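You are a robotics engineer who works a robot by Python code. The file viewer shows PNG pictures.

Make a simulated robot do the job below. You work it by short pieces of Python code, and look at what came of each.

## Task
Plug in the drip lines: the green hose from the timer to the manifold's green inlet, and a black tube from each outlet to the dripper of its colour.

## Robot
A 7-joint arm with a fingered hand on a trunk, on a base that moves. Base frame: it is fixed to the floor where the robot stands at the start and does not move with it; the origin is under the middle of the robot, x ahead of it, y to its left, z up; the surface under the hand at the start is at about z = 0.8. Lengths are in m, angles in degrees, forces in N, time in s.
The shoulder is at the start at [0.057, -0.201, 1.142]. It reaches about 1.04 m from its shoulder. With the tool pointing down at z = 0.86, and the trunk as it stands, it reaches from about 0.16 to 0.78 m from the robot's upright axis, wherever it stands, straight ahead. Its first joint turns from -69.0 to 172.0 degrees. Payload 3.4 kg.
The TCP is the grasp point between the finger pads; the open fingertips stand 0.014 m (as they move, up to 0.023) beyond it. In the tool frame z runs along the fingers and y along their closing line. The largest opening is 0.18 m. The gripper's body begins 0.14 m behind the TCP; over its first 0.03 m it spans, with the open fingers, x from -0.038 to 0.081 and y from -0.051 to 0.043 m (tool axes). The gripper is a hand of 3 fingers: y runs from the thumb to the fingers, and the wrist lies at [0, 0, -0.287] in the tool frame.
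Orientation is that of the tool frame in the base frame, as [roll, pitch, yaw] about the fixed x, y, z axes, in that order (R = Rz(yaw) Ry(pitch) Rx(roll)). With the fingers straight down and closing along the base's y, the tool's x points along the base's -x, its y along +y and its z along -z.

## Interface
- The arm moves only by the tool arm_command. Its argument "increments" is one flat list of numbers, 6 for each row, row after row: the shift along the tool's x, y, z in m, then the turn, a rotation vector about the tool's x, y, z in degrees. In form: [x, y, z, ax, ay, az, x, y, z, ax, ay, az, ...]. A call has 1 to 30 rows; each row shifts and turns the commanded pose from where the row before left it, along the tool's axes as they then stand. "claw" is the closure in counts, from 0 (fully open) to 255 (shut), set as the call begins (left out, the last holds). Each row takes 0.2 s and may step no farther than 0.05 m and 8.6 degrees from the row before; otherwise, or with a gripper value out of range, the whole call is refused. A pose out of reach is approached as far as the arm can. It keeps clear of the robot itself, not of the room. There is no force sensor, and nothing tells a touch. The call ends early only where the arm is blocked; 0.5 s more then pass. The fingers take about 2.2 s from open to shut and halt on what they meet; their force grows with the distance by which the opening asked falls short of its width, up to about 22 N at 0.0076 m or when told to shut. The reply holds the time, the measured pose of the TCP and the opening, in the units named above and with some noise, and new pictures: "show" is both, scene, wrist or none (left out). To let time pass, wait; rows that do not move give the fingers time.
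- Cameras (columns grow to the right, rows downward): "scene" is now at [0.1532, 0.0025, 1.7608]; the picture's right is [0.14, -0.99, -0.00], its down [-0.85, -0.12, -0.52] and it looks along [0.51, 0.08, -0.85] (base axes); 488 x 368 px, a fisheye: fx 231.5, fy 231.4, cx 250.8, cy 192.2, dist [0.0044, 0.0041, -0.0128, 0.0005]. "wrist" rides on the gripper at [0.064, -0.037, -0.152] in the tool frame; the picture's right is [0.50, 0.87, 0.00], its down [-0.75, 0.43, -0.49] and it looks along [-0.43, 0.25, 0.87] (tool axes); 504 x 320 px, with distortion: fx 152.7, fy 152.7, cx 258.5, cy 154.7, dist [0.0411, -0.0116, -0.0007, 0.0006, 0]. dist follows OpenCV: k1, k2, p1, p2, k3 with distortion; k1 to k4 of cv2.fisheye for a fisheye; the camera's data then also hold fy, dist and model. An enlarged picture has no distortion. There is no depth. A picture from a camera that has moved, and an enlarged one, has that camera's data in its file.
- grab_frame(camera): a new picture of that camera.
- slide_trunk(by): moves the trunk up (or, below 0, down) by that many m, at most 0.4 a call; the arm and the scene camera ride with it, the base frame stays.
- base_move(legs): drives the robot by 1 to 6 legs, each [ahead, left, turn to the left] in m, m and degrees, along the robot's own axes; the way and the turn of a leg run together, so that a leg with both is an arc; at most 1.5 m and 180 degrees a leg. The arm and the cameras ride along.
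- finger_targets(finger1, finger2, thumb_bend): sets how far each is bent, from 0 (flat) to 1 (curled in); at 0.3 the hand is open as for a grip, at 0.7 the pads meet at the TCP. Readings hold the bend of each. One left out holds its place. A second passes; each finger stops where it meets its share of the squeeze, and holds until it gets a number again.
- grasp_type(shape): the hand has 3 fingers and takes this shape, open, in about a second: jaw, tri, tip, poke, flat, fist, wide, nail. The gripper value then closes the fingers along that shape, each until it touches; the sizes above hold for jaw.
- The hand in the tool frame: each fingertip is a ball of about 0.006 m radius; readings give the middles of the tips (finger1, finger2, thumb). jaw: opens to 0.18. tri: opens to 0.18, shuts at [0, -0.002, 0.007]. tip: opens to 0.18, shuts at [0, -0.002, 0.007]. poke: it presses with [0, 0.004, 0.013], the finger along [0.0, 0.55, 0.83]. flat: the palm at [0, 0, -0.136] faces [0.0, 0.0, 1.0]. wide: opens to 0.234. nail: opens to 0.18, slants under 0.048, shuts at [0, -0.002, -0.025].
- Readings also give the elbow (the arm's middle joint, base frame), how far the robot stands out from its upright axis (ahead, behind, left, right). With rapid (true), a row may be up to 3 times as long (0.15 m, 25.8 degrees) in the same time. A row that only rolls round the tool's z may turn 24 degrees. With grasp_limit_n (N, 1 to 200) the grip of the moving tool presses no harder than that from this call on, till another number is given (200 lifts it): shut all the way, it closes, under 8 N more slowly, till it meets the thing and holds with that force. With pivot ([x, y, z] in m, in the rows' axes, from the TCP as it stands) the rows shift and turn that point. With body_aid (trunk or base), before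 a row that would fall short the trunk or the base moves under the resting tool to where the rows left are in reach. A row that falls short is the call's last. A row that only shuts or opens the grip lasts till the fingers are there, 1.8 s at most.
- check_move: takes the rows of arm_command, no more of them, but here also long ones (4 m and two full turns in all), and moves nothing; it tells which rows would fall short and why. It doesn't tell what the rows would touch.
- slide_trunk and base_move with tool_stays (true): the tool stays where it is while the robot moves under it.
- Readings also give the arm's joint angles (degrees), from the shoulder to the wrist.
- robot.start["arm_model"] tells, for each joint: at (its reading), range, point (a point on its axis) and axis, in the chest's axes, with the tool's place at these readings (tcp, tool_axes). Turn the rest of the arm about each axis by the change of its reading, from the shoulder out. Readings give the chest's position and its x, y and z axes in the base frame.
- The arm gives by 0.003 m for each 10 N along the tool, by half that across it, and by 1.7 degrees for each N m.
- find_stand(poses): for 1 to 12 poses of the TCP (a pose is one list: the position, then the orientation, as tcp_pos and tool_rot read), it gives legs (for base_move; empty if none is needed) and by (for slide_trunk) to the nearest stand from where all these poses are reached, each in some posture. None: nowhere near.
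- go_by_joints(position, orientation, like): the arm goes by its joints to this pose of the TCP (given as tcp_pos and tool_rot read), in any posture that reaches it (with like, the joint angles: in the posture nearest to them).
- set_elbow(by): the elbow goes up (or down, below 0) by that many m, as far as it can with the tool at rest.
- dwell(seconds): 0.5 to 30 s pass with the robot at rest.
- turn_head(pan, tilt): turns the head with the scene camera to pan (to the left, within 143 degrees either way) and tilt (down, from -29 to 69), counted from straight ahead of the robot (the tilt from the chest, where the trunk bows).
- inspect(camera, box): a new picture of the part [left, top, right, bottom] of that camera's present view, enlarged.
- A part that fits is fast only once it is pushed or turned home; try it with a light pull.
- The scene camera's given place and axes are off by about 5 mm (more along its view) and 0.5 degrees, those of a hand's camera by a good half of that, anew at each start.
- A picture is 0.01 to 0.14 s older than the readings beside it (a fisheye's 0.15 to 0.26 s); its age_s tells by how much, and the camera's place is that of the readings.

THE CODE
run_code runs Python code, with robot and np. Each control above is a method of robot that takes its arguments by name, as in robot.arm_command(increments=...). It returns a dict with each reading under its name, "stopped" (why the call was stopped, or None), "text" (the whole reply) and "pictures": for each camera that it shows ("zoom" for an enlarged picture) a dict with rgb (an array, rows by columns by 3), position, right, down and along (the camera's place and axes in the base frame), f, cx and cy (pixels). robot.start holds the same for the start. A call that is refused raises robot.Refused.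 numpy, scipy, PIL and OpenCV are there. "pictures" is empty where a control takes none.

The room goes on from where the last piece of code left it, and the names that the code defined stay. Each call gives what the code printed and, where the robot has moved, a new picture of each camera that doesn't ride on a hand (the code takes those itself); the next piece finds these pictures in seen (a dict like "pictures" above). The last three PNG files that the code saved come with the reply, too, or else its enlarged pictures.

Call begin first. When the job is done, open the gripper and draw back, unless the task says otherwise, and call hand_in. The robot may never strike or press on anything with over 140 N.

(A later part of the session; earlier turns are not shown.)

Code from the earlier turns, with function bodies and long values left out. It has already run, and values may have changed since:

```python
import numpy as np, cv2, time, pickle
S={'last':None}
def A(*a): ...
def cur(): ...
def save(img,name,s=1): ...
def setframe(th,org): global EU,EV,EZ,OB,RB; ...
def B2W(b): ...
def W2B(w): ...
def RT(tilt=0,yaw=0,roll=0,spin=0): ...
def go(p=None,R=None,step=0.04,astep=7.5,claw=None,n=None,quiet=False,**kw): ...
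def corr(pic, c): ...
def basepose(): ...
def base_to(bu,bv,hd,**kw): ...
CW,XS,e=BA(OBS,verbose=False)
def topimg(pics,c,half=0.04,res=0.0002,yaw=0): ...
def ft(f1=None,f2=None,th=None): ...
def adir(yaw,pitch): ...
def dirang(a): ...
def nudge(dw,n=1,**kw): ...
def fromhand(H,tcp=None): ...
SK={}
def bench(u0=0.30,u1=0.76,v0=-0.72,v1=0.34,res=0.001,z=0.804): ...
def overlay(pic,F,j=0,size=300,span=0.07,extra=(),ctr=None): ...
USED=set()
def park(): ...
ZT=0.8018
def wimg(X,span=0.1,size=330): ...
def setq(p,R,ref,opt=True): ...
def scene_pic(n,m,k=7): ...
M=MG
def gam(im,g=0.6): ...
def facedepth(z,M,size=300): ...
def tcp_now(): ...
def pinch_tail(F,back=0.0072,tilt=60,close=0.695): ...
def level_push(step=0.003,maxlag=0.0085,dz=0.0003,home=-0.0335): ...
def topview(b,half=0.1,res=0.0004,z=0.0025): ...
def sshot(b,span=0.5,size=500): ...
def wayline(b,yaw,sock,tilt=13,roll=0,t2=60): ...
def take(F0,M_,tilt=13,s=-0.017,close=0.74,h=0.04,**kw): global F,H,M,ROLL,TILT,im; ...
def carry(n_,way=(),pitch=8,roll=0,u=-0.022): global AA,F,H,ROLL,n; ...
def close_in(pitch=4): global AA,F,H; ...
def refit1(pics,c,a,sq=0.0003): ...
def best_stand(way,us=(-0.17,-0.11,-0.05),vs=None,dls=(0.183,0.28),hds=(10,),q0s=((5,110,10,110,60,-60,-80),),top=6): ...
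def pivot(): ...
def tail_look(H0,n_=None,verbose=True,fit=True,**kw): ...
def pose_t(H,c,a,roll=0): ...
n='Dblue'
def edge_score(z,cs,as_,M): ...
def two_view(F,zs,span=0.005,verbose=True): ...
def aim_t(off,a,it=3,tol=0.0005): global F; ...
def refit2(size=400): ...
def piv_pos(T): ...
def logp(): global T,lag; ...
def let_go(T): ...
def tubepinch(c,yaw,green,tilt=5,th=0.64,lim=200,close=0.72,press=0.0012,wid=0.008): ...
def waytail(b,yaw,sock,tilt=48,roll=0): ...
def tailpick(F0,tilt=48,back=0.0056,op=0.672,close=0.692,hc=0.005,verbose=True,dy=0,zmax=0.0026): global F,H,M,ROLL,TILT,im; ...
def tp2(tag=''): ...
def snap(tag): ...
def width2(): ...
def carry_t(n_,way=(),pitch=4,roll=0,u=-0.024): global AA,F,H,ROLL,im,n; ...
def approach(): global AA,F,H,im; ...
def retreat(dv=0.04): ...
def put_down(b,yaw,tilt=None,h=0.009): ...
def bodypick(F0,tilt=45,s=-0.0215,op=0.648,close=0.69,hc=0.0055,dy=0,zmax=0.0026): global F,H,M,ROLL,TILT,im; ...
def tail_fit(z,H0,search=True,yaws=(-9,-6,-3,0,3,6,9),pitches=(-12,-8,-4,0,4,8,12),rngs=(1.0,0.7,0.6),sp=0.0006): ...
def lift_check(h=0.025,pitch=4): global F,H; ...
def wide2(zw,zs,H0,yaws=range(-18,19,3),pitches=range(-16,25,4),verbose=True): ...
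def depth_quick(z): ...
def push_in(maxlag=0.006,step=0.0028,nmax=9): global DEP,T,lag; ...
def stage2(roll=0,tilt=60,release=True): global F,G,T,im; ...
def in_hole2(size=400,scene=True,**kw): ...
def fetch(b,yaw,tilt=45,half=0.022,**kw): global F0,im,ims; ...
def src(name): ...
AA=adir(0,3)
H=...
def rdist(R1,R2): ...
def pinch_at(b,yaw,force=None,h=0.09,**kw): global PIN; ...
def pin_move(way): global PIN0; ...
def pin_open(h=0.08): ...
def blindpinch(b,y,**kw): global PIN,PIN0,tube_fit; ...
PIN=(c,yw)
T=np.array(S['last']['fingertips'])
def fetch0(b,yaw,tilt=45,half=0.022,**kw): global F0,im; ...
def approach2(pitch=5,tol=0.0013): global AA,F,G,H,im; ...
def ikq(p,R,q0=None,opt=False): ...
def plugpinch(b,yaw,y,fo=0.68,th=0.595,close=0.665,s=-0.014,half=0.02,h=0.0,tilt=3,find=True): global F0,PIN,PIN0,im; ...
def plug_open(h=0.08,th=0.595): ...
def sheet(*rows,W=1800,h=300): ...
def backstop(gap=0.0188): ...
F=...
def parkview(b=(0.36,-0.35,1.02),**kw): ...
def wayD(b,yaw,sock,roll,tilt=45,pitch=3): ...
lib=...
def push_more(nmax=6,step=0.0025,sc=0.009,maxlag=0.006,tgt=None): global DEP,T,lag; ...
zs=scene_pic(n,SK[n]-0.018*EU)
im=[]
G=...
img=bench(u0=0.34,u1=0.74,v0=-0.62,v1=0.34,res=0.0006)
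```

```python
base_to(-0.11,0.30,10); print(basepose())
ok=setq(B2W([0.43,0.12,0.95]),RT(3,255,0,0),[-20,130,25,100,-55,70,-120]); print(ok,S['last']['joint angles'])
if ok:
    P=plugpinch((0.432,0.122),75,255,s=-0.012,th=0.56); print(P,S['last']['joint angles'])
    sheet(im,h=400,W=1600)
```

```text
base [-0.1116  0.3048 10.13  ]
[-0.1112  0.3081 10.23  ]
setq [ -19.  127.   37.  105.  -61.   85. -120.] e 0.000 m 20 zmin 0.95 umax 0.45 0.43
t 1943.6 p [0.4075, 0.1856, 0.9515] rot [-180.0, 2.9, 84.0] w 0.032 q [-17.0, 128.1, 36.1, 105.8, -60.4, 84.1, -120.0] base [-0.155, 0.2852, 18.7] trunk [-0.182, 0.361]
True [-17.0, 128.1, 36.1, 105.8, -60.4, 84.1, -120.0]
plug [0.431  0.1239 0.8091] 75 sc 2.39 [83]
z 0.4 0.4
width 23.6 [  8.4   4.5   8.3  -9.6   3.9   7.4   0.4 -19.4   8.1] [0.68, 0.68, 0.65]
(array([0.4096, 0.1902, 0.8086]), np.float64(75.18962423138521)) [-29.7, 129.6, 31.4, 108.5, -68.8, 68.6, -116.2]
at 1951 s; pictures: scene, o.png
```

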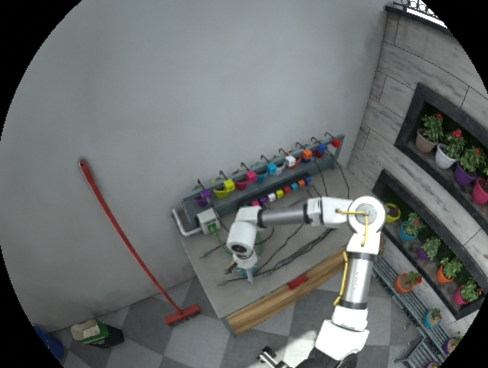

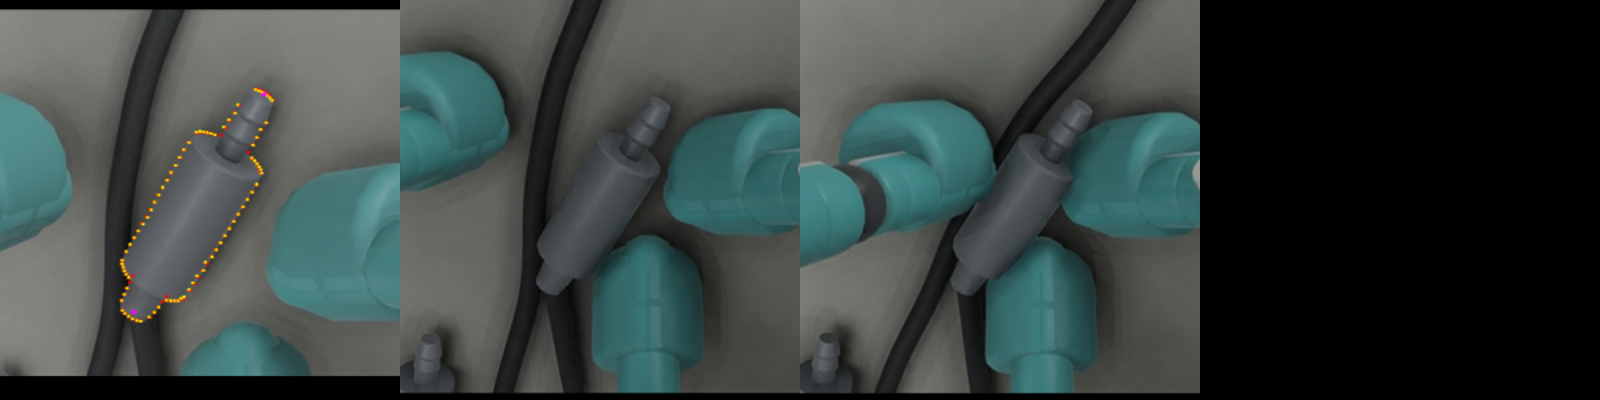

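```python
ok=pin_move([(0.433,0.124,0.012,0),(0.44,0.13,0.03,5)]); im=[wimg(cur()[0],0.12,400)]
ok=pin_move([(0.47,0.22,0.03,15),(0.48,0.335,0.03,15)])
img=bench(u0=0.34,u1=0.74,v0=-0.5,v1=0.34,res=0.001); sheet(im+[img],h=400,W=1600)
```

```text
True width 23.7
True width 23.2
True width 23.2
OFF by 0.0166 m 0.4 deg time: 1956.2 | tcp_pos: [0.4318, 0.3901, 0.8454] | tool_rot: [180.0, 3.1, 98.8] | width: 0.0092 | shape: fingers | bend: [0.67, 0.67, 0.66] | fingertips: [[0.0095, 0.0075, 0.0075], [-0.0087, 0.0082, 0.009], [0.00
False width 23.3
at 1956 s; pictures: scene, o.png
```

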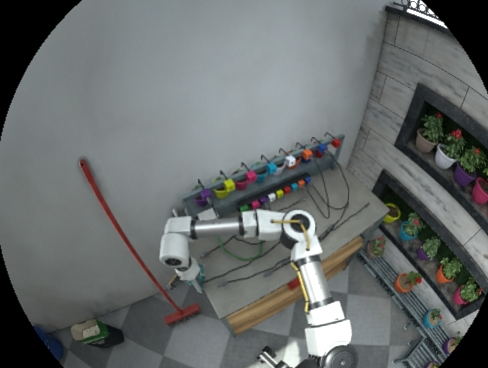

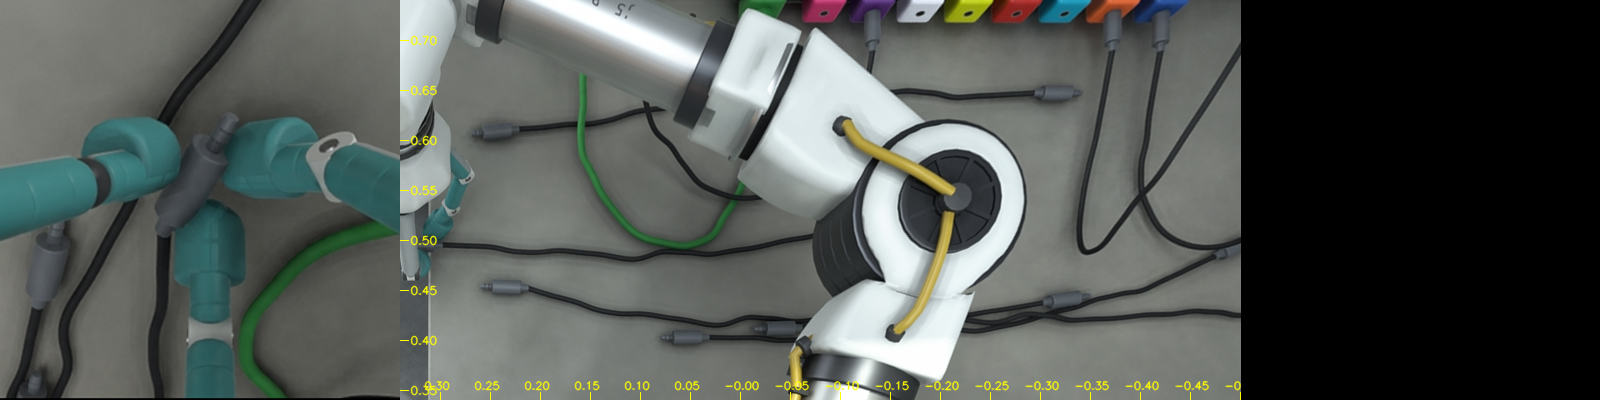

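```python
ok=pin_move([(0.52,0.285,0.035,-15),(0.545,0.25,0.02,-25),(0.54,0.245,0.001,-22)])
im=[wimg(cur()[0],0.15,400)]; plug_open(0.08,th=0.585)
r=go(B2W([0.45,0.1,1.0]),RT(3,200,0,0),step=0.04); r=go(B2W([0.38,-0.15,1.05]),RT(3,130,0,0),step=0.04);  parkview((0.30,-0.3,1.05))
img=bench(u0=0.34,u1=0.74,v0=-0.5,v1=0.34,res=0.0007); sheet(im+[img],h=571,W=1800)
```

```text
True width 23.3
True width 23.3
True width 23.3
True [70.8, 127.1, -45.4, 89.5, -67.0, 93.1, -16.7]
at 1970 s; pictures: scene, o.png
```

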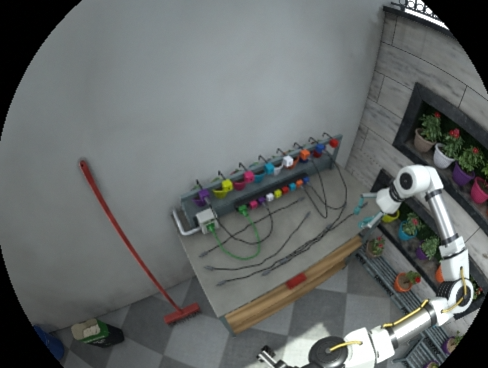

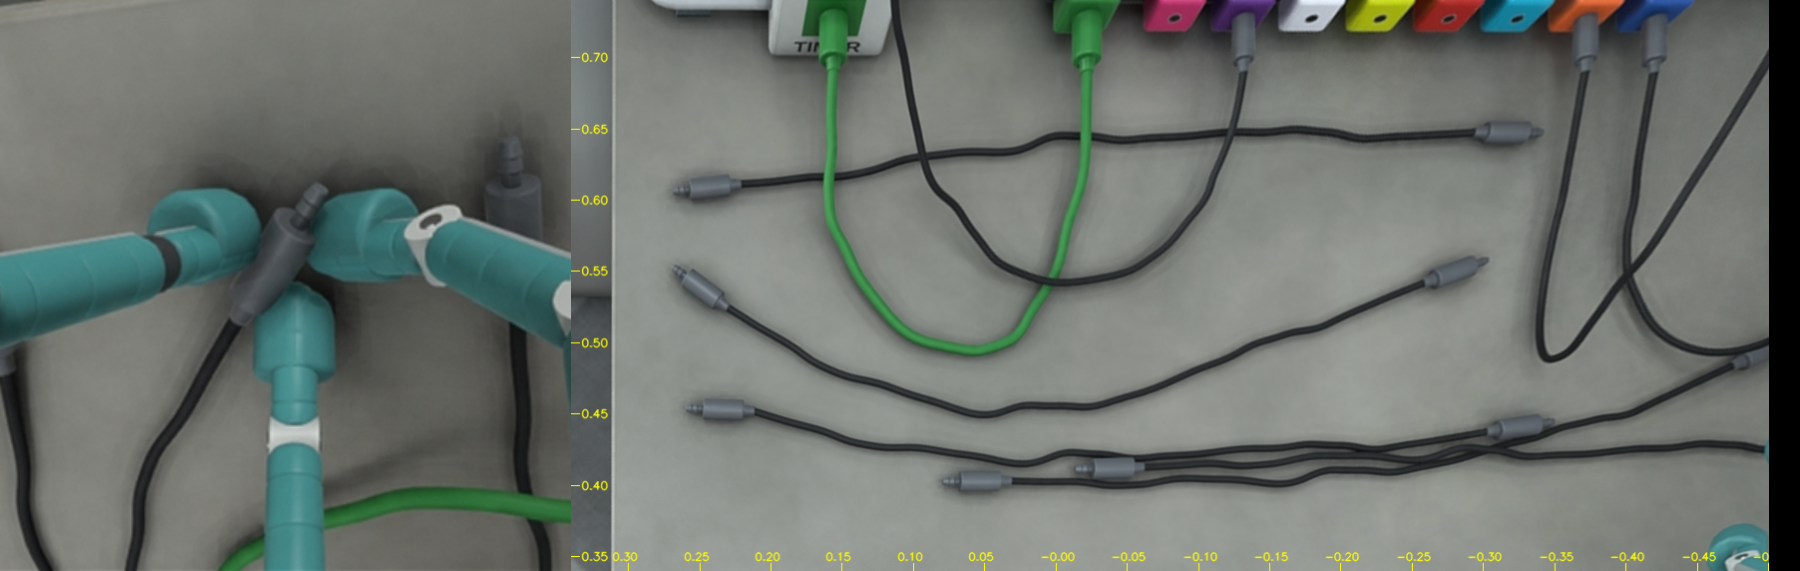

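```python
lib=r'''
def insert(name,way,roll=0,pitch=3,p2=1,u=-0.017):
    global im,IM
    ok=carry_t(name,way=way,pitch=pitch,roll=roll,u=u); IM=IM+list(im); tp2()
    if not ok: return False
    ok=approach2(pitch=p2); tp2(); IM=IM+im[-1:]
    if not ok: return False
    im=[]; push_in(nmax=1); 
    if DEP>=1.5: push_more(nmax=9,sc=0.011)
    IM=IM+im[-2:]; return DEP>=5.5
'''
open('lib40.py','w').write(lib); exec(lib)
r=go(B2W([0.45,-0.15,1.0]),RT(25,-30,0,-90),step=0.04)
R=RT(45,-68,0,-90); p=B2W([0.52,-0.21,0.92])
ok=setq(p,R,[-15,121,18,92,-109,79,98]); print(ok,S['last']['joint angles'])
if ok:
    ok=fetch0((0.549,-0.279),-68,half=0.035,s=-0.0215); print(ok,S['last']['joint angles'])
    if ok: ok=lift_check(h=0.02,pitch=3); print(ok)
    IM=im[-2:]
    if ok: ok=insert('Myellow',[([0.60,-0.265,0.85],-50,3,0),([0.645,-0.225,0.85],-20,3,0)]); print(ok)
    sheet(IM)
```

```text
setq [  -7.  120.   10.  103. -110.   83.  105.] e 0.000 m 27 zmin 0.92 umax 0.52 0.44
t 1974.7 p [0.5469, -0.1277, 0.9196] rot [-135.0, -0.2, -149.3] w 0.0248 q [-5.6, 120.7, 9.3, 104.0, -108.9, 82.7, 105.7] base [-0.1551, 0.2852, 18.7] trunk [-0.186, 0.356]
True [-5.6, 120.7, 9.3, 104.0, -108.9, 82.7, 105.7]
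hunt [ 0.552 -0.291  0.809] -68 1.91
bodypick err mm: s 2.3 y 1.0 z 0.7 [72] plug z 6.6 [[0.0172, 0.0077, 0.0069], [-0.017, 0.0086, 0.0071]]
a [ 12.2   7.7   6.3 -15.7   8.7   5.9  -0.9 -38.    6.4] [0.66, 0.65, 0.56]
b z 817.6 [ 10.1   8.9   7.1 -11.6   9.    6.5  -0.9 -38.    6.4] [0.67, 0.66, 0.56]
True [-20.2, 116.4, 10.5, 94.9, -116.0, 72.9, 107.9]
1985.8  ang [-52.3   1.7] inhand [17.3 46. ] e [-5.  -1.  -0.9] [46] rms 0.74 sc 1.03 piv [-4.  12.2  7.2]
width 20.4 [  6.2   7.9   7.3 -14.2  16.6   7.1  -0.9 -38.    6.4] [0.68, 0.64, 0.56]
False
at 1986 s; pictures: scene, o.png
```

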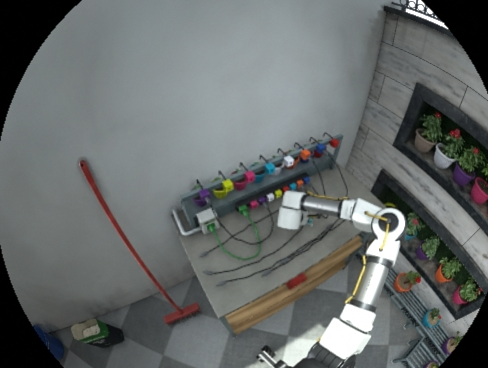

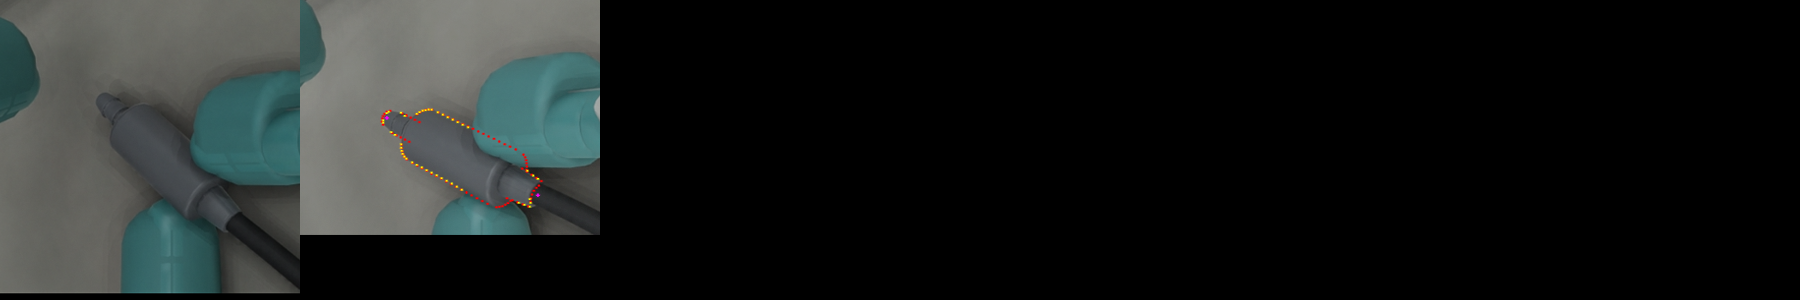

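```python
def drop_here(h=0.0085):
    c,a=fromhand(H); p,R=pose_t(H,np.array([c[0],c[1],ZT+h]),adir(dirang(a)[0],0)); go(p,R,step=0.008)
    ft(0.65,0.65,None); ft(0.618,0.618,None); nudge(0.012*EZ,2); return W2B(c-0.014*a)[:2],dirang(a)[0]
b,yw=drop_here(); print(b,yw)
ok=fetch0(b,-62,half=0.035,s=-0.0205,close=0.679); print(ok,S['last']['joint angles'])
if ok: ok=lift_check(h=0.02,pitch=3); print(ok)
IM=im[-2:]
if ok and abs(F['inh'][0])<13: ok=insert('Myellow',[([0.60,-0.265,0.85],-50,3,0),([0.645,-0.225,0.85],-20,3,0)]); print(ok)
sheet(IM)
```

```text
[ 0.5502 -0.2725] -52.31497950501433
hunt [ 0.553 -0.289  0.809] -66 2.0
bodypick err mm: s 0.0 y -0.8 z 1.2 [73] plug z 5.9 [[0.0177, 0.0085, 0.0075], [-0.0171, 0.0083, 0.0077]]
   now s 0.2 y -0.3 z 1.2 [[0.0173, 0.0103, 0.0081], [-0.017, 0.01, 0.0065]]
a [ 15.8  10.4   5.8 -11.6  10.4   6.9  -0.9 -38.    6.4] [0.65, 0.67, 0.56]
b z 817.0 [ 11.    5.4   8.3 -13.7   4.    8.   -0.9 -38.    6.4] [0.67, 0.66, 0.56]
True [-19.6, 115.6, 10.4, 95.1, -116.9, 72.2, 107.8]
2001.7  ang [-67.9   4.8] inhand [ 1.2 43.8] e [-12.   -1.5  -0. ] [54] rms 0.59 sc 2.00 piv [1.7 9.2 5.6]
width 22.9 [ 13.1   8.8   6.1  -9.8   9.6   5.2  -0.9 -38.    6.4] [0.66, 0.67, 0.56]
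True
True width 22.9 [12.9, 100.1, -14.9, 86.0, -85.6, 30.3, 8.9]
2006.7 holes 5 True tip [-16.9   0.7  -0.9] ang [-3.3  8.9] inhand [-2.3 37.7] e [-11.5  -1.1  -1.2] [41] rms 0.74 sc 1.75 piv [1.7 9.2 5.6]
two views: t [1.5 0.5] sc 1.69 [37, 36] rms 0.66 tip [-16.2   1.7  -3.2] [-2.9  7.7] e [-11.1  -0.3  -3. ] sd [0.06 0.05 0.09 0.17 0.32]
 [ 13.1   8.8   6.1  -9.8   9.6   5.2  -0.9 -38.    6.4] [0.66, 0.67, 0.56]
  aim [-4.2 -1.8 -0.1] [-0.   0.9] 5 True
two views: t [0.5 0. ] sc 1.67 [38, 32] rms 0.58 tip [-4.2 -2.1  1.4] [-1.  5.] e [-11.3  -0.1  -3.4] sd [0.05 0.06 0.11 0.19 0.35]
two views: t [ 2.  -1.5] sc 1.53 [40, 36] rms 0.69 tip [-3.4 -0.7  4.2] [-2.5 11.9] e [-11.2  -0.5  -2.8] sd [0.06 0.07 0.13 0.2  0.4 ]
two views: t [0. 1.] sc 1.77 [48, 33] rms 0.68 tip [-2.7 -1.5  1.3] [-4.  14.3] e [-11.2  -1.3  -2.2] sd [0.06 0.07 0.15 0.21 0.44]
 [ 13.1   8.8   6.1  -9.8   9.6   5.2  -0.9 -38.    6.4] [0.66, 0.67, 0.56]
  cmd 4.7 lag 0.4 piv [-26.3   3.1  -3.7] [ 13.   9.   6. -10.  10.   5.] depth [1. 0. 0. 4.]
False
at 2012 s; pictures: scene, o.png
```

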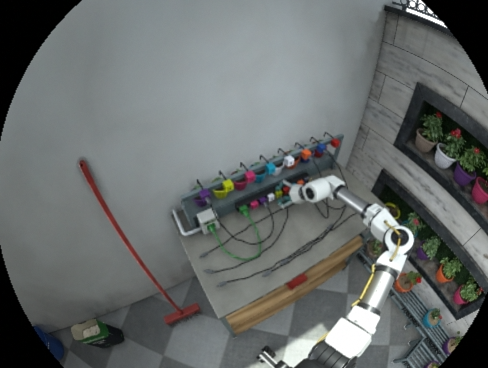

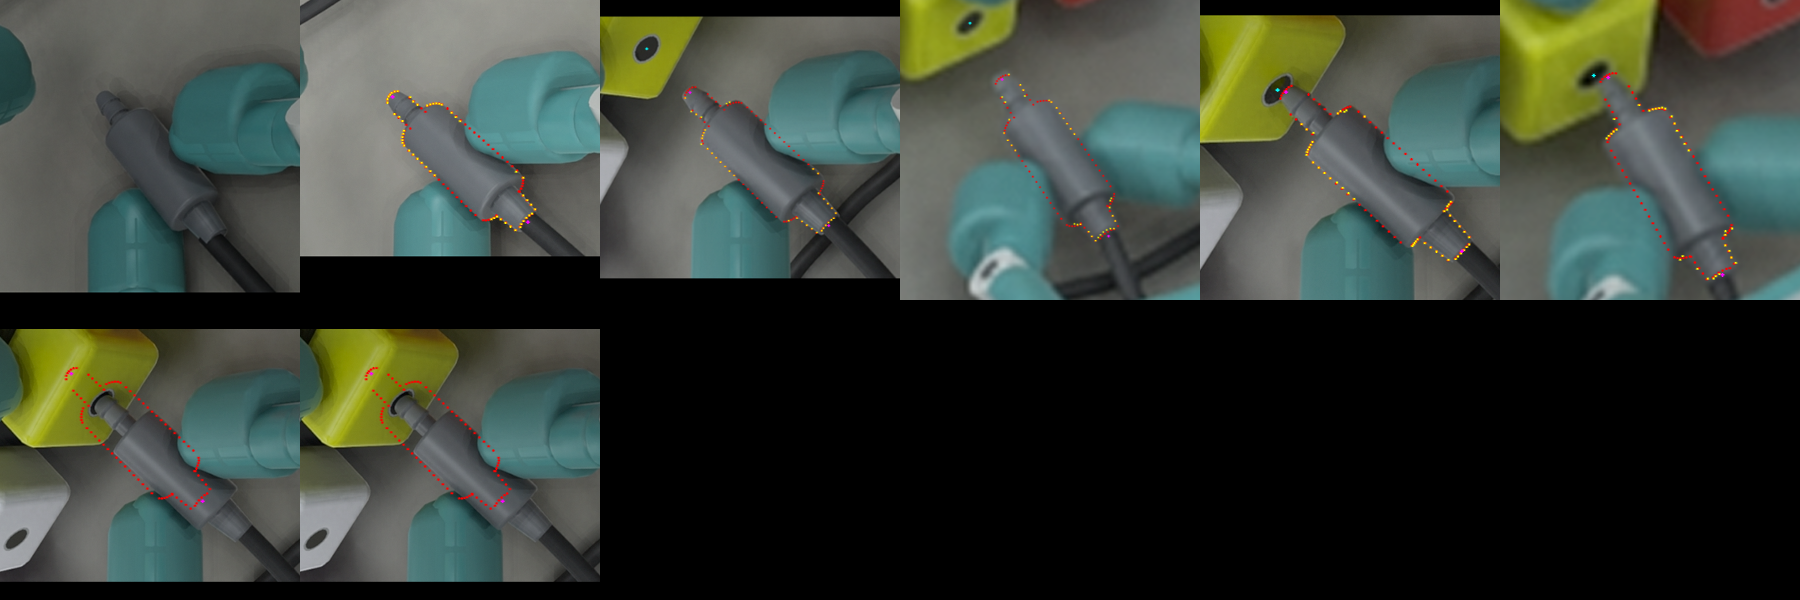

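```python
s_=src('push_more')[1].replace("tgt=None):","tgt=None,front=0.0095):").replace(">-0.014: break",">-front: break")
open('lib41.py','w').write(s_); exec(s_)
im=[]; push_more(nmax=2,sc=0.011)
ft(0.686,0.686,None); tp2()
push_more(nmax=7,sc=0.011); sheet(im,h=500,W=1000)
```

```text
cmd 2.9 lag 0.0 piv [-22.7   2.    2.9] [ 9.  8.  5. -8. 11.  5.] depth [0.8 1.  0.  1. ]
  cmd 5.4 lag -0.2 piv [-17.    1.7   1.5] [ 12.   7.   7. -11.   7.   8.] depth [ 0.  0. -4. -2.]
 [ 10.2   6.2   6.7 -10.    4.8   8.   -0.9 -38.    6.4] [0.68, 0.68, 0.56]
  cmd 2.5 lag 0.8 piv [-14.1   1.1   2. ] [ 10.   6.   7. -10.   5.   8.] depth [ 0.  0. -4. -2.]
at 2016 s; pictures: scene, o.png
```

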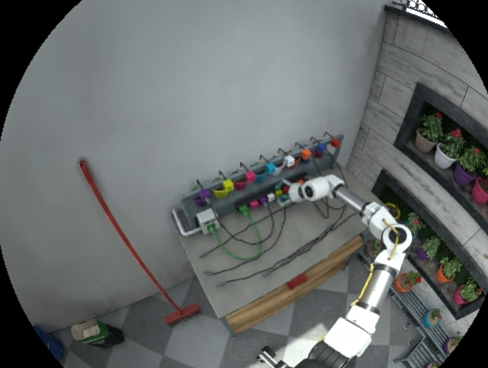

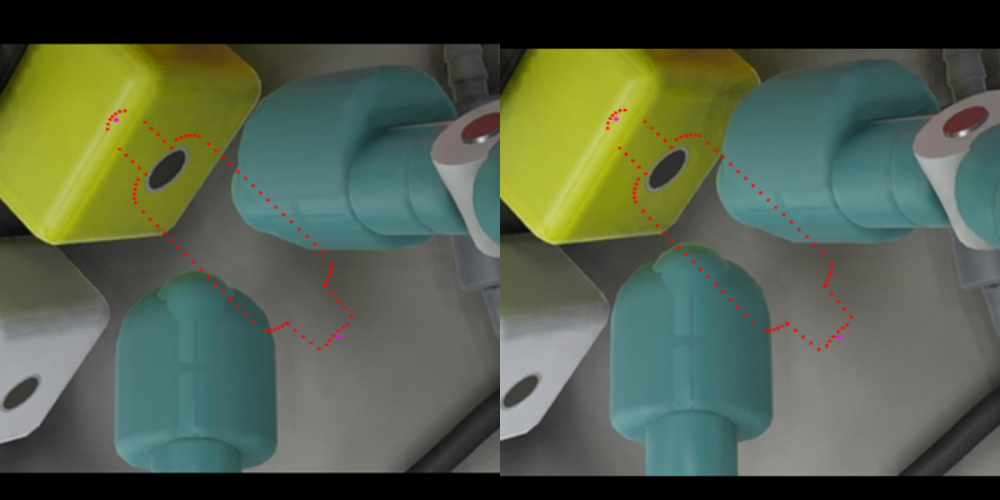

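```python
nudge(-0.03*EU+0.03*EZ,3); nudge(-0.06*EU+0.06*EZ,3); ft(0.618,0.618,0.56)
w=robot.grab_frame(camera='wrist')['pictures']['wrist']; wc=corr(w,CW)
img,_=topimg([wc],B2W([0.62,-0.23,ZT+0.006]),0.12,0.0004)
b_=bench(u0=0.34,u1=0.74,v0=-0.4,v1=0.34,res=0.0007)
sheet([img,b_],h=571,W=1700)
```

```text
at 2019 s; pictures: scene, o.png
```

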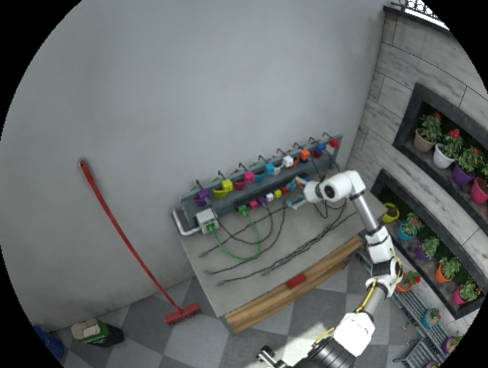

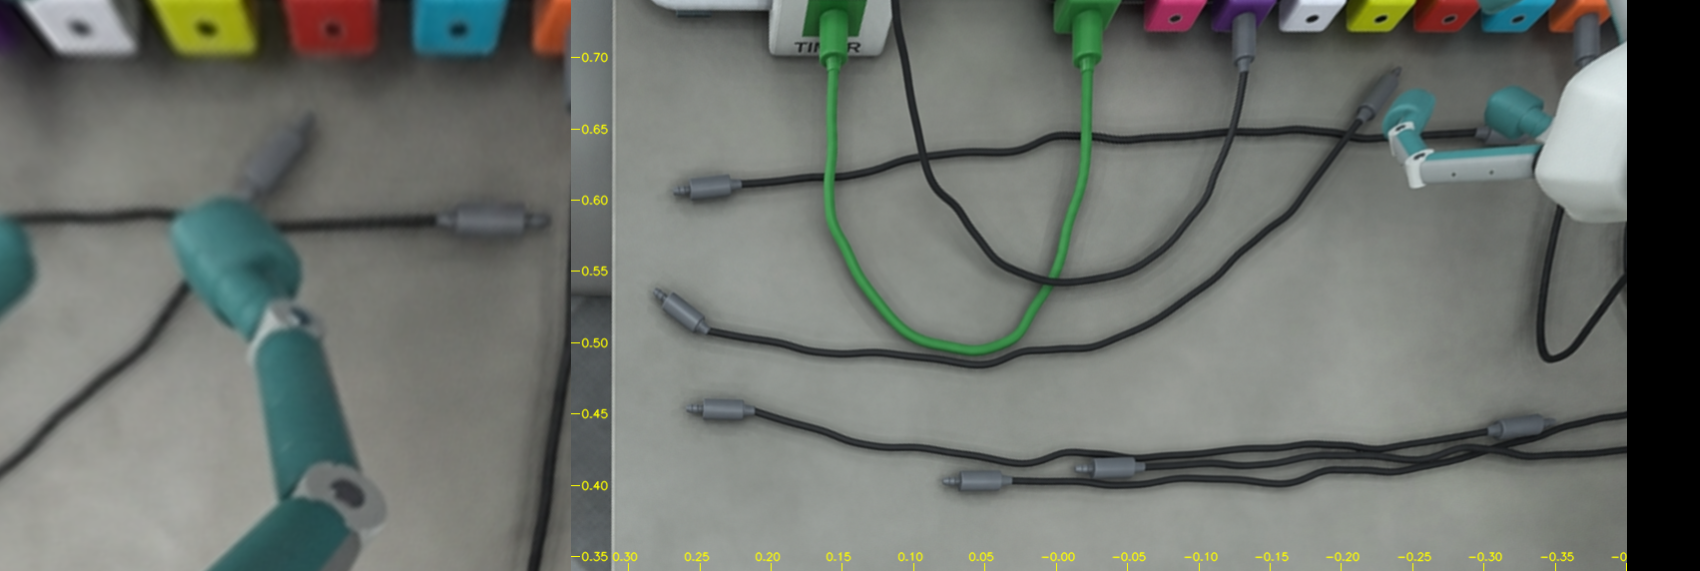

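```python
r=go(B2W([0.55,-0.17,0.93]),RT(10,60,0,-90),step=0.04)
ok=setq(B2W([0.58,-0.165,0.9]),RT(5,140,0,0),[-25,125,22,68,-52,82,-42])
P=pinch_at((0.603,-0.176),145,force=145,h=0.05,press=0.0018,wid=0.01); PIN0=cur()
im=[wimg(B2W([0.603,-0.176,ZT]),0.12,400)]
if P is not None:
    b=W2B(PIN[0]); pin_move([(b[0]-0.005,b[1],0.004,0),(0.56,-0.175,0.012,8),(0.505,-0.185,0.003,15)]); im.append(wimg(cur()[0],0.2,400))
sheet(im,h=500,W=1000)
```

```text
setq [-31. 126.  13.  53. -45.  85. -63.] e 0.000 m 21 zmin 0.90 umax 0.58 0.60
t 2022.8 p [0.5987, -0.0739, 0.9003] rot [179.9, 5.3, -31.3] w 0.0412 q [-29.9, 127.0, 11.8, 54.0, -44.4, 84.4, -62.1] base [-0.1551, 0.2852, 18.7] trunk [-0.186, 0.356]
above True 145 [-39.1, 127.9, 14.1, 48.2, -41.8, 81.4, -70.5]
tube [ 0.6039 -0.1748  0.8043] 145 sc 0.58
z 1.5 1.7 [[0.0048, 0.0034, 0.0069], [-0.0065, 0.003, 0.0082], [0.0001, -0.02, 0.007]]
[[0.0055, 0.0043, 0.0066], [-0.0061, 0.004, 0.007], [0.0002, -0.0108, 0.0081]] width 15.0
True width 14.0
True width 12.7
True width 12.5
at 2034 s; pictures: scene, o.png
```

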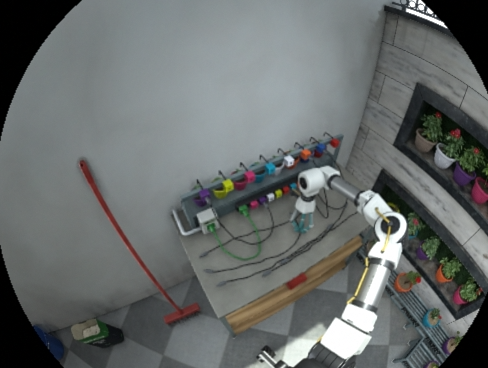

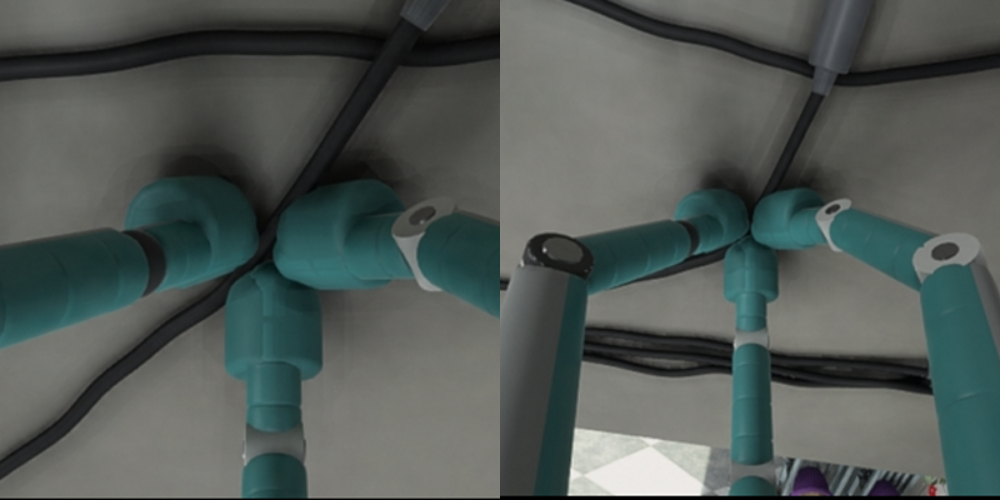

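```python
pin_move([(0.508,-0.185,0.03,15),(0.50,-0.185,0.06,15)]); im=[wimg(B2W([0.55,-0.2,ZT+0.02]),0.2,400)]
im.append(sshot([0.55,-0.2,0.83],0.35,400)); sheet(im,h=500,W=1200)
```

```text
True width 11.6
True width 11.6
at 2036 s; pictures: scene, o.png
```

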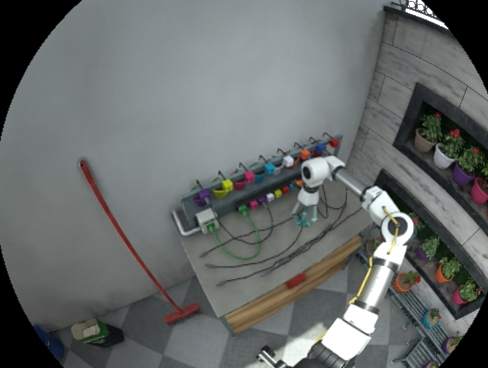

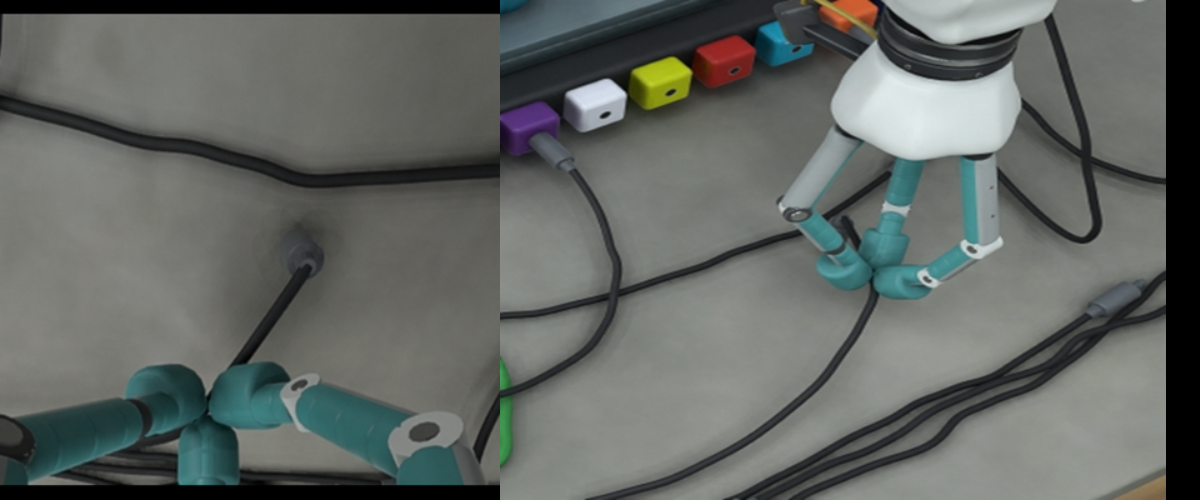

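```python
pin_move([(0.485,-0.175,0.035,5),(0.47,-0.165,0.015,-5),(0.466,-0.16,0.003,-12)]); pin_open(0.12)
parkview((0.32,-0.3,1.05))
img=bench(u0=0.34,u1=0.74,v0=-0.5,v1=0.34,res=0.0006); save(img,'o.png')
```

```text
True width 10.1
True width 10.1
True width 9.1
True [59.7, 130.5, -45.3, 87.8, -59.4, 85.4, -19.5]
at 2045 s; pictures: scene, o.png
```

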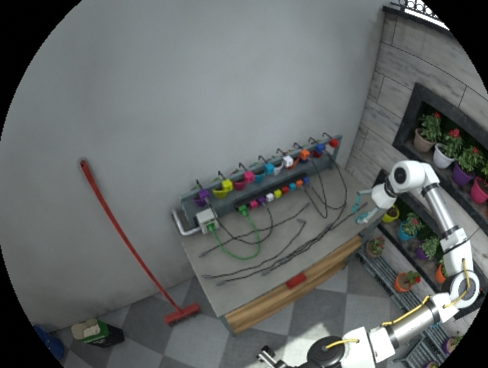

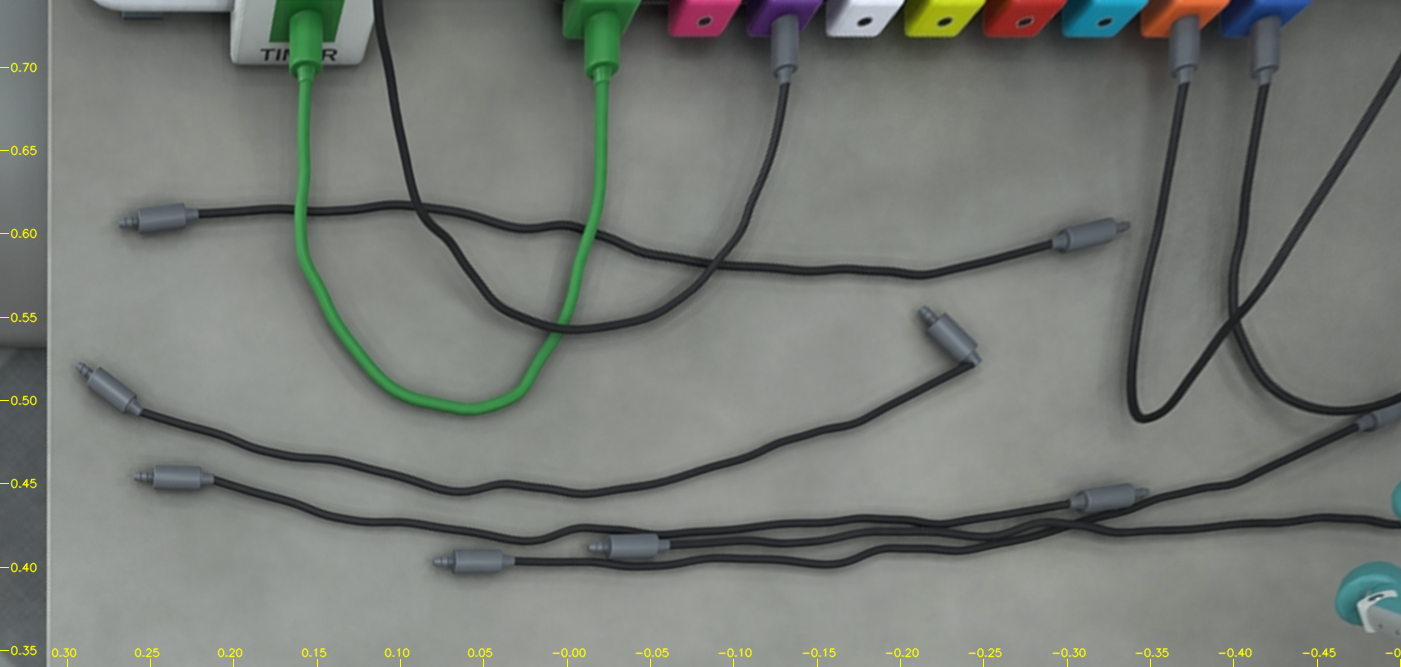

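```python
r=go(B2W([0.48,-0.2,1.0]),RT(3,150,0,0),step=0.04)
ok=setq(B2W([0.53,-0.22,0.93]),RT(3,225,0,0),[-15,120,15,70,-60,85,-140]); print(ok,S['last']['joint angles'])
if ok:
    P=plugpinch((0.538,-0.229),45,225,s=-0.011,th=0.60); print(P,S['last']['joint angles'])
    if P is not None:
        ok=pin_move([(0.54,-0.228,0.015,0),(0.535,-0.24,0.03,-60),(0.53,-0.262,0.02,-125),(0.525,-0.26,0.001,-117)]); im.append(wimg(cur()[0],0.12,300)); plug_open(0.03); im.append(wimg(B2W([0.525,-0.26,ZT]),0.15,300))
    sheet(im)
```

```text
setq [ -17.  118.   13.   61.  -62.   88. -144.] e 0.000 m 27 zmin 0.93 umax 0.53 0.54
t 2049.0 p [0.5583, -0.1364, 0.9305] rot [-179.6, 3.0, 53.6] w 0.0143 q [-15.6, 118.3, 12.4, 61.9, -62.0, 88.5, -143.6] base [-0.1551, 0.2852, 18.7] trunk [-0.186, 0.356]
True [-15.6, 118.3, 12.4, 61.9, -62.0, 88.5, -143.6]
plug [ 0.5363 -0.2305  0.8078] 45 sc 2.28 [69]
z 1.2 -0.4
width 21.6 [  9.6   7.5   7.2 -10.4   6.6   6.7  -0.1 -14.5   6.8] [0.67, 0.68, 0.66]
(array([ 0.5743, -0.1468,  0.8086]), np.float64(45.29560173095789)) [-29.8, 116.2, 13.7, 60.1, -59.2, 76.3, -146.2]
True width 22.4
True width 22.4
True width 22.1
True width 22.0
at 2066 s; pictures: scene, o.png
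```

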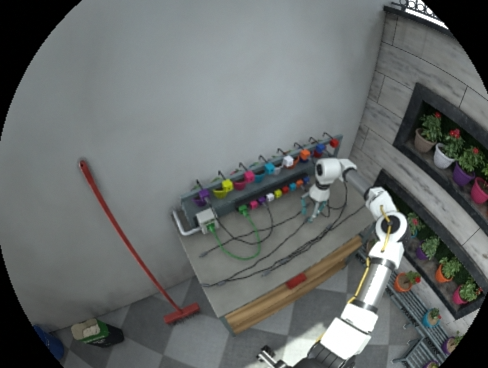

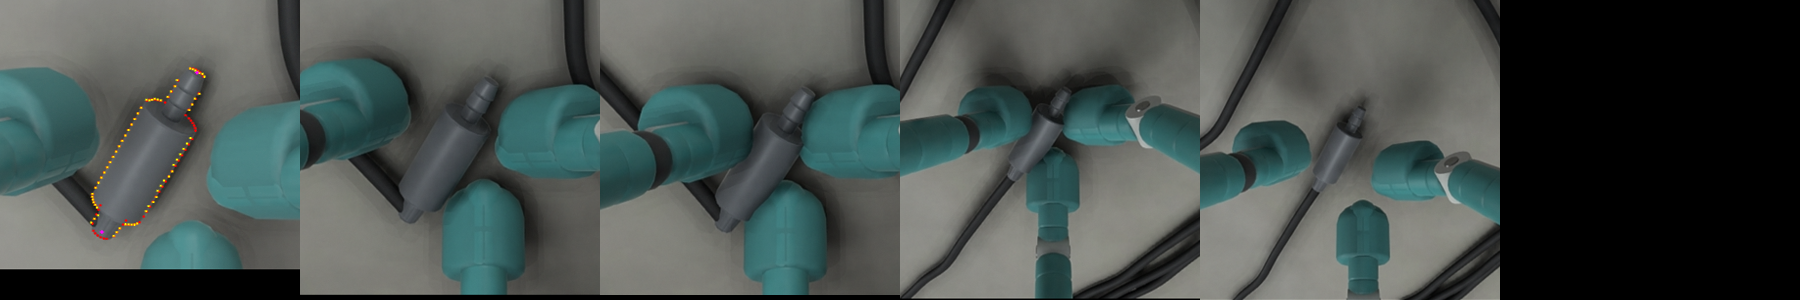

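```python
s_=src('push_more')[1].replace("else 0.001","else 0.0002").replace("if DEP>=10.5 or","if dq[0]<0.7 or DEP>=10.5 or")
lib=s_+r'''
def approach2(pitch=5,tol=0.0013,pmax=8):
    global F,H,im,AA,G
    AA=adir(0,pitch); aim_t([-0.0045,0,0],AA,it=1,tol=0.0008); im=[]; re=0
    for i in range(4):
        rig=F['tip'].copy(); G=refit2(300); im.append(G['img'])
        if G['n'][0]<20 or G['rms']>1.25: print('poor fit'); return False
        if G['n'][1]<8: print('scene poor'); G['tip']=(G['tip']+rig)/2
        F=G; H=G['H']; y,pt=dirang(F['a'])
        if abs(y)>9 or pt>16 or pt<-6: print('angle off'); return False
        if (pt>pmax or abs(y)>5 or pt<-3) and re<1: re+=1; aim_t([-0.0035,0,0],AA,it=1); continue
        if np.hypot(*F['tip'][1:])<(tol if i==0 else 0.002) and -0.007<F['tip'][0]<-0.001: return True
        d=A(-0.003,0,0)-F['tip']; nudge(RB@d*0.9); F['tip']=F['tip']+0.9*d
    return False
def insert(name,way,roll=0,pitch=3,p2=1,u=-0.017):
    global im,IM
    ok=carry_t(name,way=way,pitch=pitch,roll=roll,u=u); IM=IM+list(im); tp2()
    if not ok: return False
    return insert2(p2)
def insert2(p2=1):
    global im,IM,T,DEP
    ok=approach2(pitch=p2); tp2(); IM=IM+im[-1:]
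    if not ok: return False
    d=A(0.002-F['tip'][0],-F['tip'][1],-F['tip'][2]); nudge(RB@(d*A(0.45,1,1))); nudge(RB@(d*A(0.55,0,0))); S['lag']=0
    T=tcp_now(); im=[overlay(T['pic'],dict(c=SK[n].copy(),a=EU,M=M),None,size=300,span=0.07,ctr=SK[n]-0.018*EU)]
    push_more(nmax=9,sc=0.011); IM=IM+im; return DEP>=5.5
'''
open('lib42.py','w').write(lib); exec(lib)
r=go(B2W([0.5,-0.2,0.95]),cur()[1],step=0.04)
R=RT(45,-72,0,-90); p=B2W([0.50,-0.20,0.92])
ok=setq(p,R,[-6,120,10,103,-109,83,105]); print(ok,S['last']['joint angles'])
if ok:
    ok=fetch0((0.525,-0.26),-72,half=0.035,s=-0.021); print(ok,S['last']['joint angles'])
    if ok: ok=lift_check(h=0.02,pitch=3); print(ok)
    IM=im[-2:]
    if ok and abs(F['inh'][0])<13: ok=insert('Myellow',[([0.59,-0.265,0.85],-50,3,0),([0.645,-0.225,0.85],-20,3,0)]); print(ok)
    sheet(IM)
```

```text
setq [  -7.  121.   10.  105. -108.   85.  110.] e 0.000 m 26 zmin 0.91 umax 0.50 0.50
t 2071.2 p [0.5247, -0.1212, 0.9205] rot [-135.1, 0.1, -153.3] w 0.0232 q [-5.2, 122.2, 8.9, 106.0, -106.6, 85.1, 110.6] base [-0.1551, 0.2852, 18.7] trunk [-0.186, 0.356]
True [-5.2, 122.2, 8.9, 106.0, -106.6, 85.1, 110.6]
hunt [ 0.533 -0.267  0.809] -72 1.78
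bodypick err mm: s 0.0 y -0.1 z 0.2 [72] plug z 6.5 [[0.017, 0.0082, 0.0066], [-0.0166, 0.0076, 0.0074]]
a [ 11.3   7.4   6.9 -11.2   6.3   7.7   0.4 -37.6   7.1] [0.67, 0.67, 0.56]
b z 816.6 [ 12.1   4.8   8.1 -10.3   6.3   7.4   0.4 -37.6   7.1] [0.67, 0.68, 0.56]
True [-18.6, 118.2, 8.6, 99.7, -115.5, 74.4, 113.9]
2083.1  ang [-74.    3.8] inhand [-3.2 44.3] e [-6.  -0.9 -0.4] [56] rms 0.57 sc 1.99 piv [1.6 7.  7.6]
width 23.2 [ 13.2   8.2   8.4 -10.    5.8   6.9   0.4 -37.6   7.1] [0.66, 0.68, 0.56]
True
True width 20.6 [22.4, 101.5, -28.1, 86.5, -73.8, 25.6, -4.6]
2087.0 holes 5 True tip [-18.4  -3.6  -0. ] ang [-7.6  5.2] inhand [-10.6  42.4] e [-6.8 -1.2 -1.1] [35] rms 0.90 sc 1.85 piv [1.6 6.2 7.8]
two views: t [1.5 0.5] sc 1.58 [40, 37] rms 0.74 tip [-17.   -2.5  -2.6] [-6.6  3.2] e [-5.7 -0.5 -2.5] sd [0.07 0.05 0.09 0.2  0.36]
 [ 11.9   8.3   9.1  -8.7   4.2   6.4   0.4 -37.6   7.1] [0.66, 0.68, 0.56]
  aim [-5.5  0.4 -0.6] [-0.3  1.1] 5 True
two views: t [-1.   1.5] sc 1.69 [31, 30] rms 0.69 tip [-5.5  0.2 -0.3] [-0.8  1.2] e [-5.2 -0.5 -1.5] sd [0.07 0.06 0.1  0.2  0.34]
 [ 11.7  10.1   9.6  -8.7   4.2   6.4   0.4 -37.6   7.1] [0.66, 0.68, 0.56]
  cmd 2.5 lag 0.7 piv [-30.1  -0.1   0.7] [12. 11.  9. -9.  4.  6.] depth [1.3 3.  0.  4. ]
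  cmd 5.0 lag 1.8 piv [-29.    0.6   0.1] [12. 12.  9. -9.  4.  6.] depth [ 1.2  3.  -2.   4. ]
  cmd 7.5 lag 1.8 piv [-27.4   0.4   1.4] [12. 13.  8. -9.  4.  6.] depth [ 1.4  3.5 -2.   4. ]
  cmd 10.0 lag 2.0 piv [-25.3   0.9   1.3] [11. 14.  9. -9.  4.  6.] depth [ 1.1  2.5  0.  -2. ]
  cmd 12.5 lag 2.6 piv [-23.3   0.5   1.4] [11. 14.  9. -9.  4.  6.] depth [ 1.3  3.5 -2.   4. ]
  cmd 15.0 lag 3.0 piv [-21.7   0.7   1.8] [11. 14.  9. -8.  5.  6.] depth [ 1.3  4.  -4.   4. ]
  cmd 17.5 lag 2.6 piv [-18.7   0.3   1.9] [11. 14.  9. -8.  5.  6.] depth [ 1.2  4.  -4.   4. ]
  cmd 20.0 lag 2.6 piv [-15.7   0.4   2.3] [12. 14.  8. -9.  4.  6.] depth [ 1.2  4.  -2.   4. ]
False
at 2095 s; pictures: scene, o.png
```

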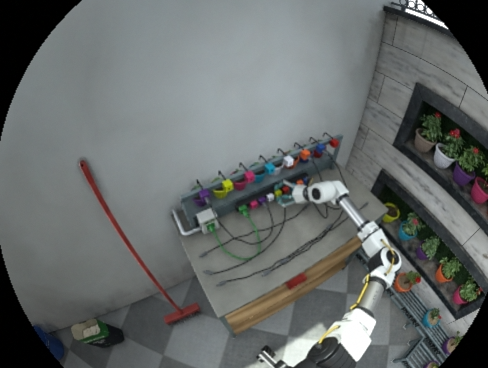

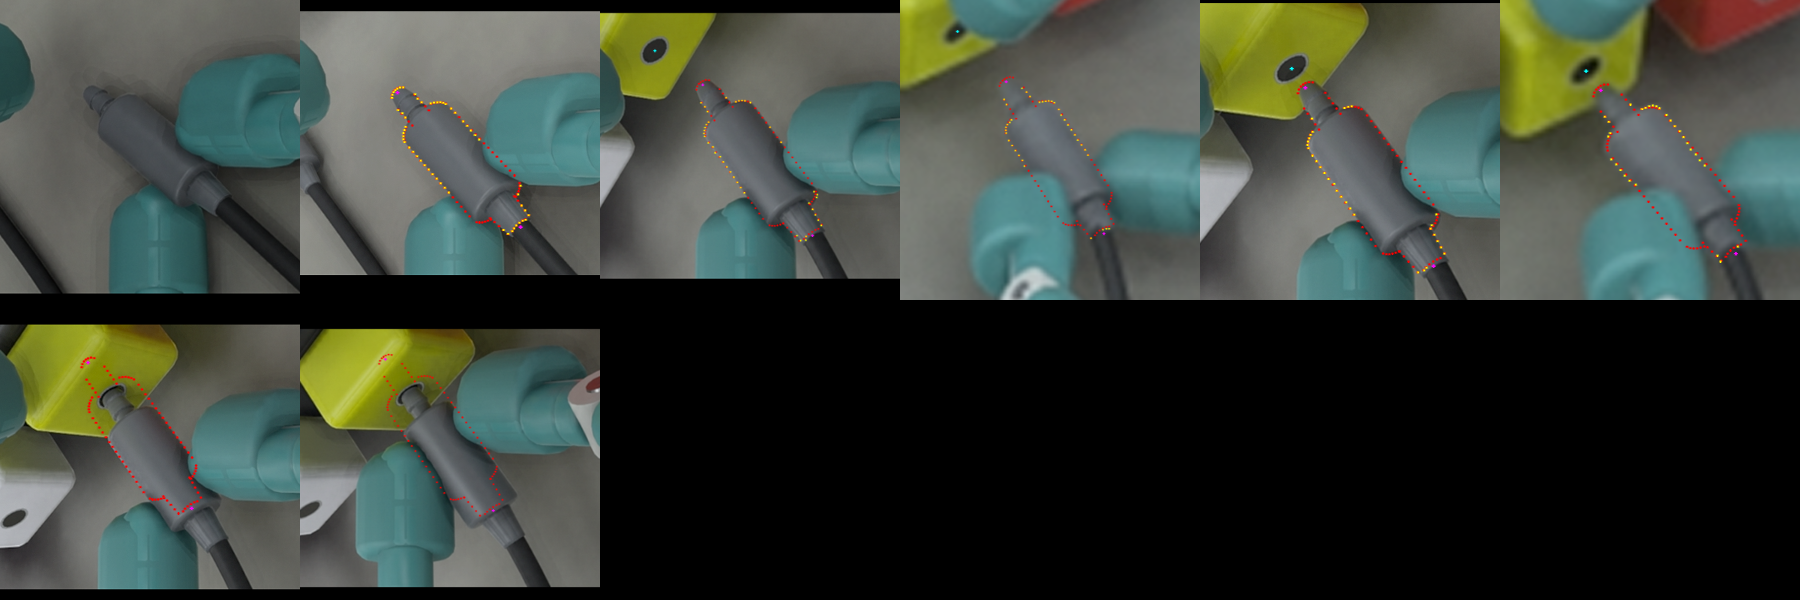

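```python
ft(0.698,0.698,None); tp2()
im=[]
for dv,dz in [(-0.0012,0.0008),(0.0012,-0.0008)]:
    nudge(RB@A(0.0013,dv,dz)); T=tcp_now(); q=piv_pos(T); dq=depth_quick(T['pic']); print((q*1000).round(1),np.round(dq,1)); tp2()
im.append(overlay(T['pic'],dict(c=SK[n].copy(),a=EU,M=M),None,size=500,span=0.07,ctr=SK[n]-0.018*EU))
zs=scene_pic(n,SK[n]-0.018*EU); im.append(overlay(zs,dict(c=SK[n].copy(),a=EU,M=M),None,size=500,span=0.07,ctr=SK[n]-0.018*EU)); sheet(im,h=500,W=1000)
```

```text
[ 10.1   1.3   8.5 -12.5   9.3   6.1   0.4 -37.6   7.1] [0.69, 0.66, 0.56]
[-7.7 -0.8  9.3] [1.1 3.5 0.  1. ]
 [ 10.1   1.5   8.   -5.3  -3.    6.2   0.4 -37.6   7.1] [0.69, 0.71, 0.56]
[-11.3   1.2   4.9] [ 0.  0. -4. -2.]
 [  6.6   1.1   5.5  -8.6   8.2   7.8   0.4 -37.6   7.1] [0.7, 0.67, 0.56]
at 2099 s; pictures: scene, o.png
```

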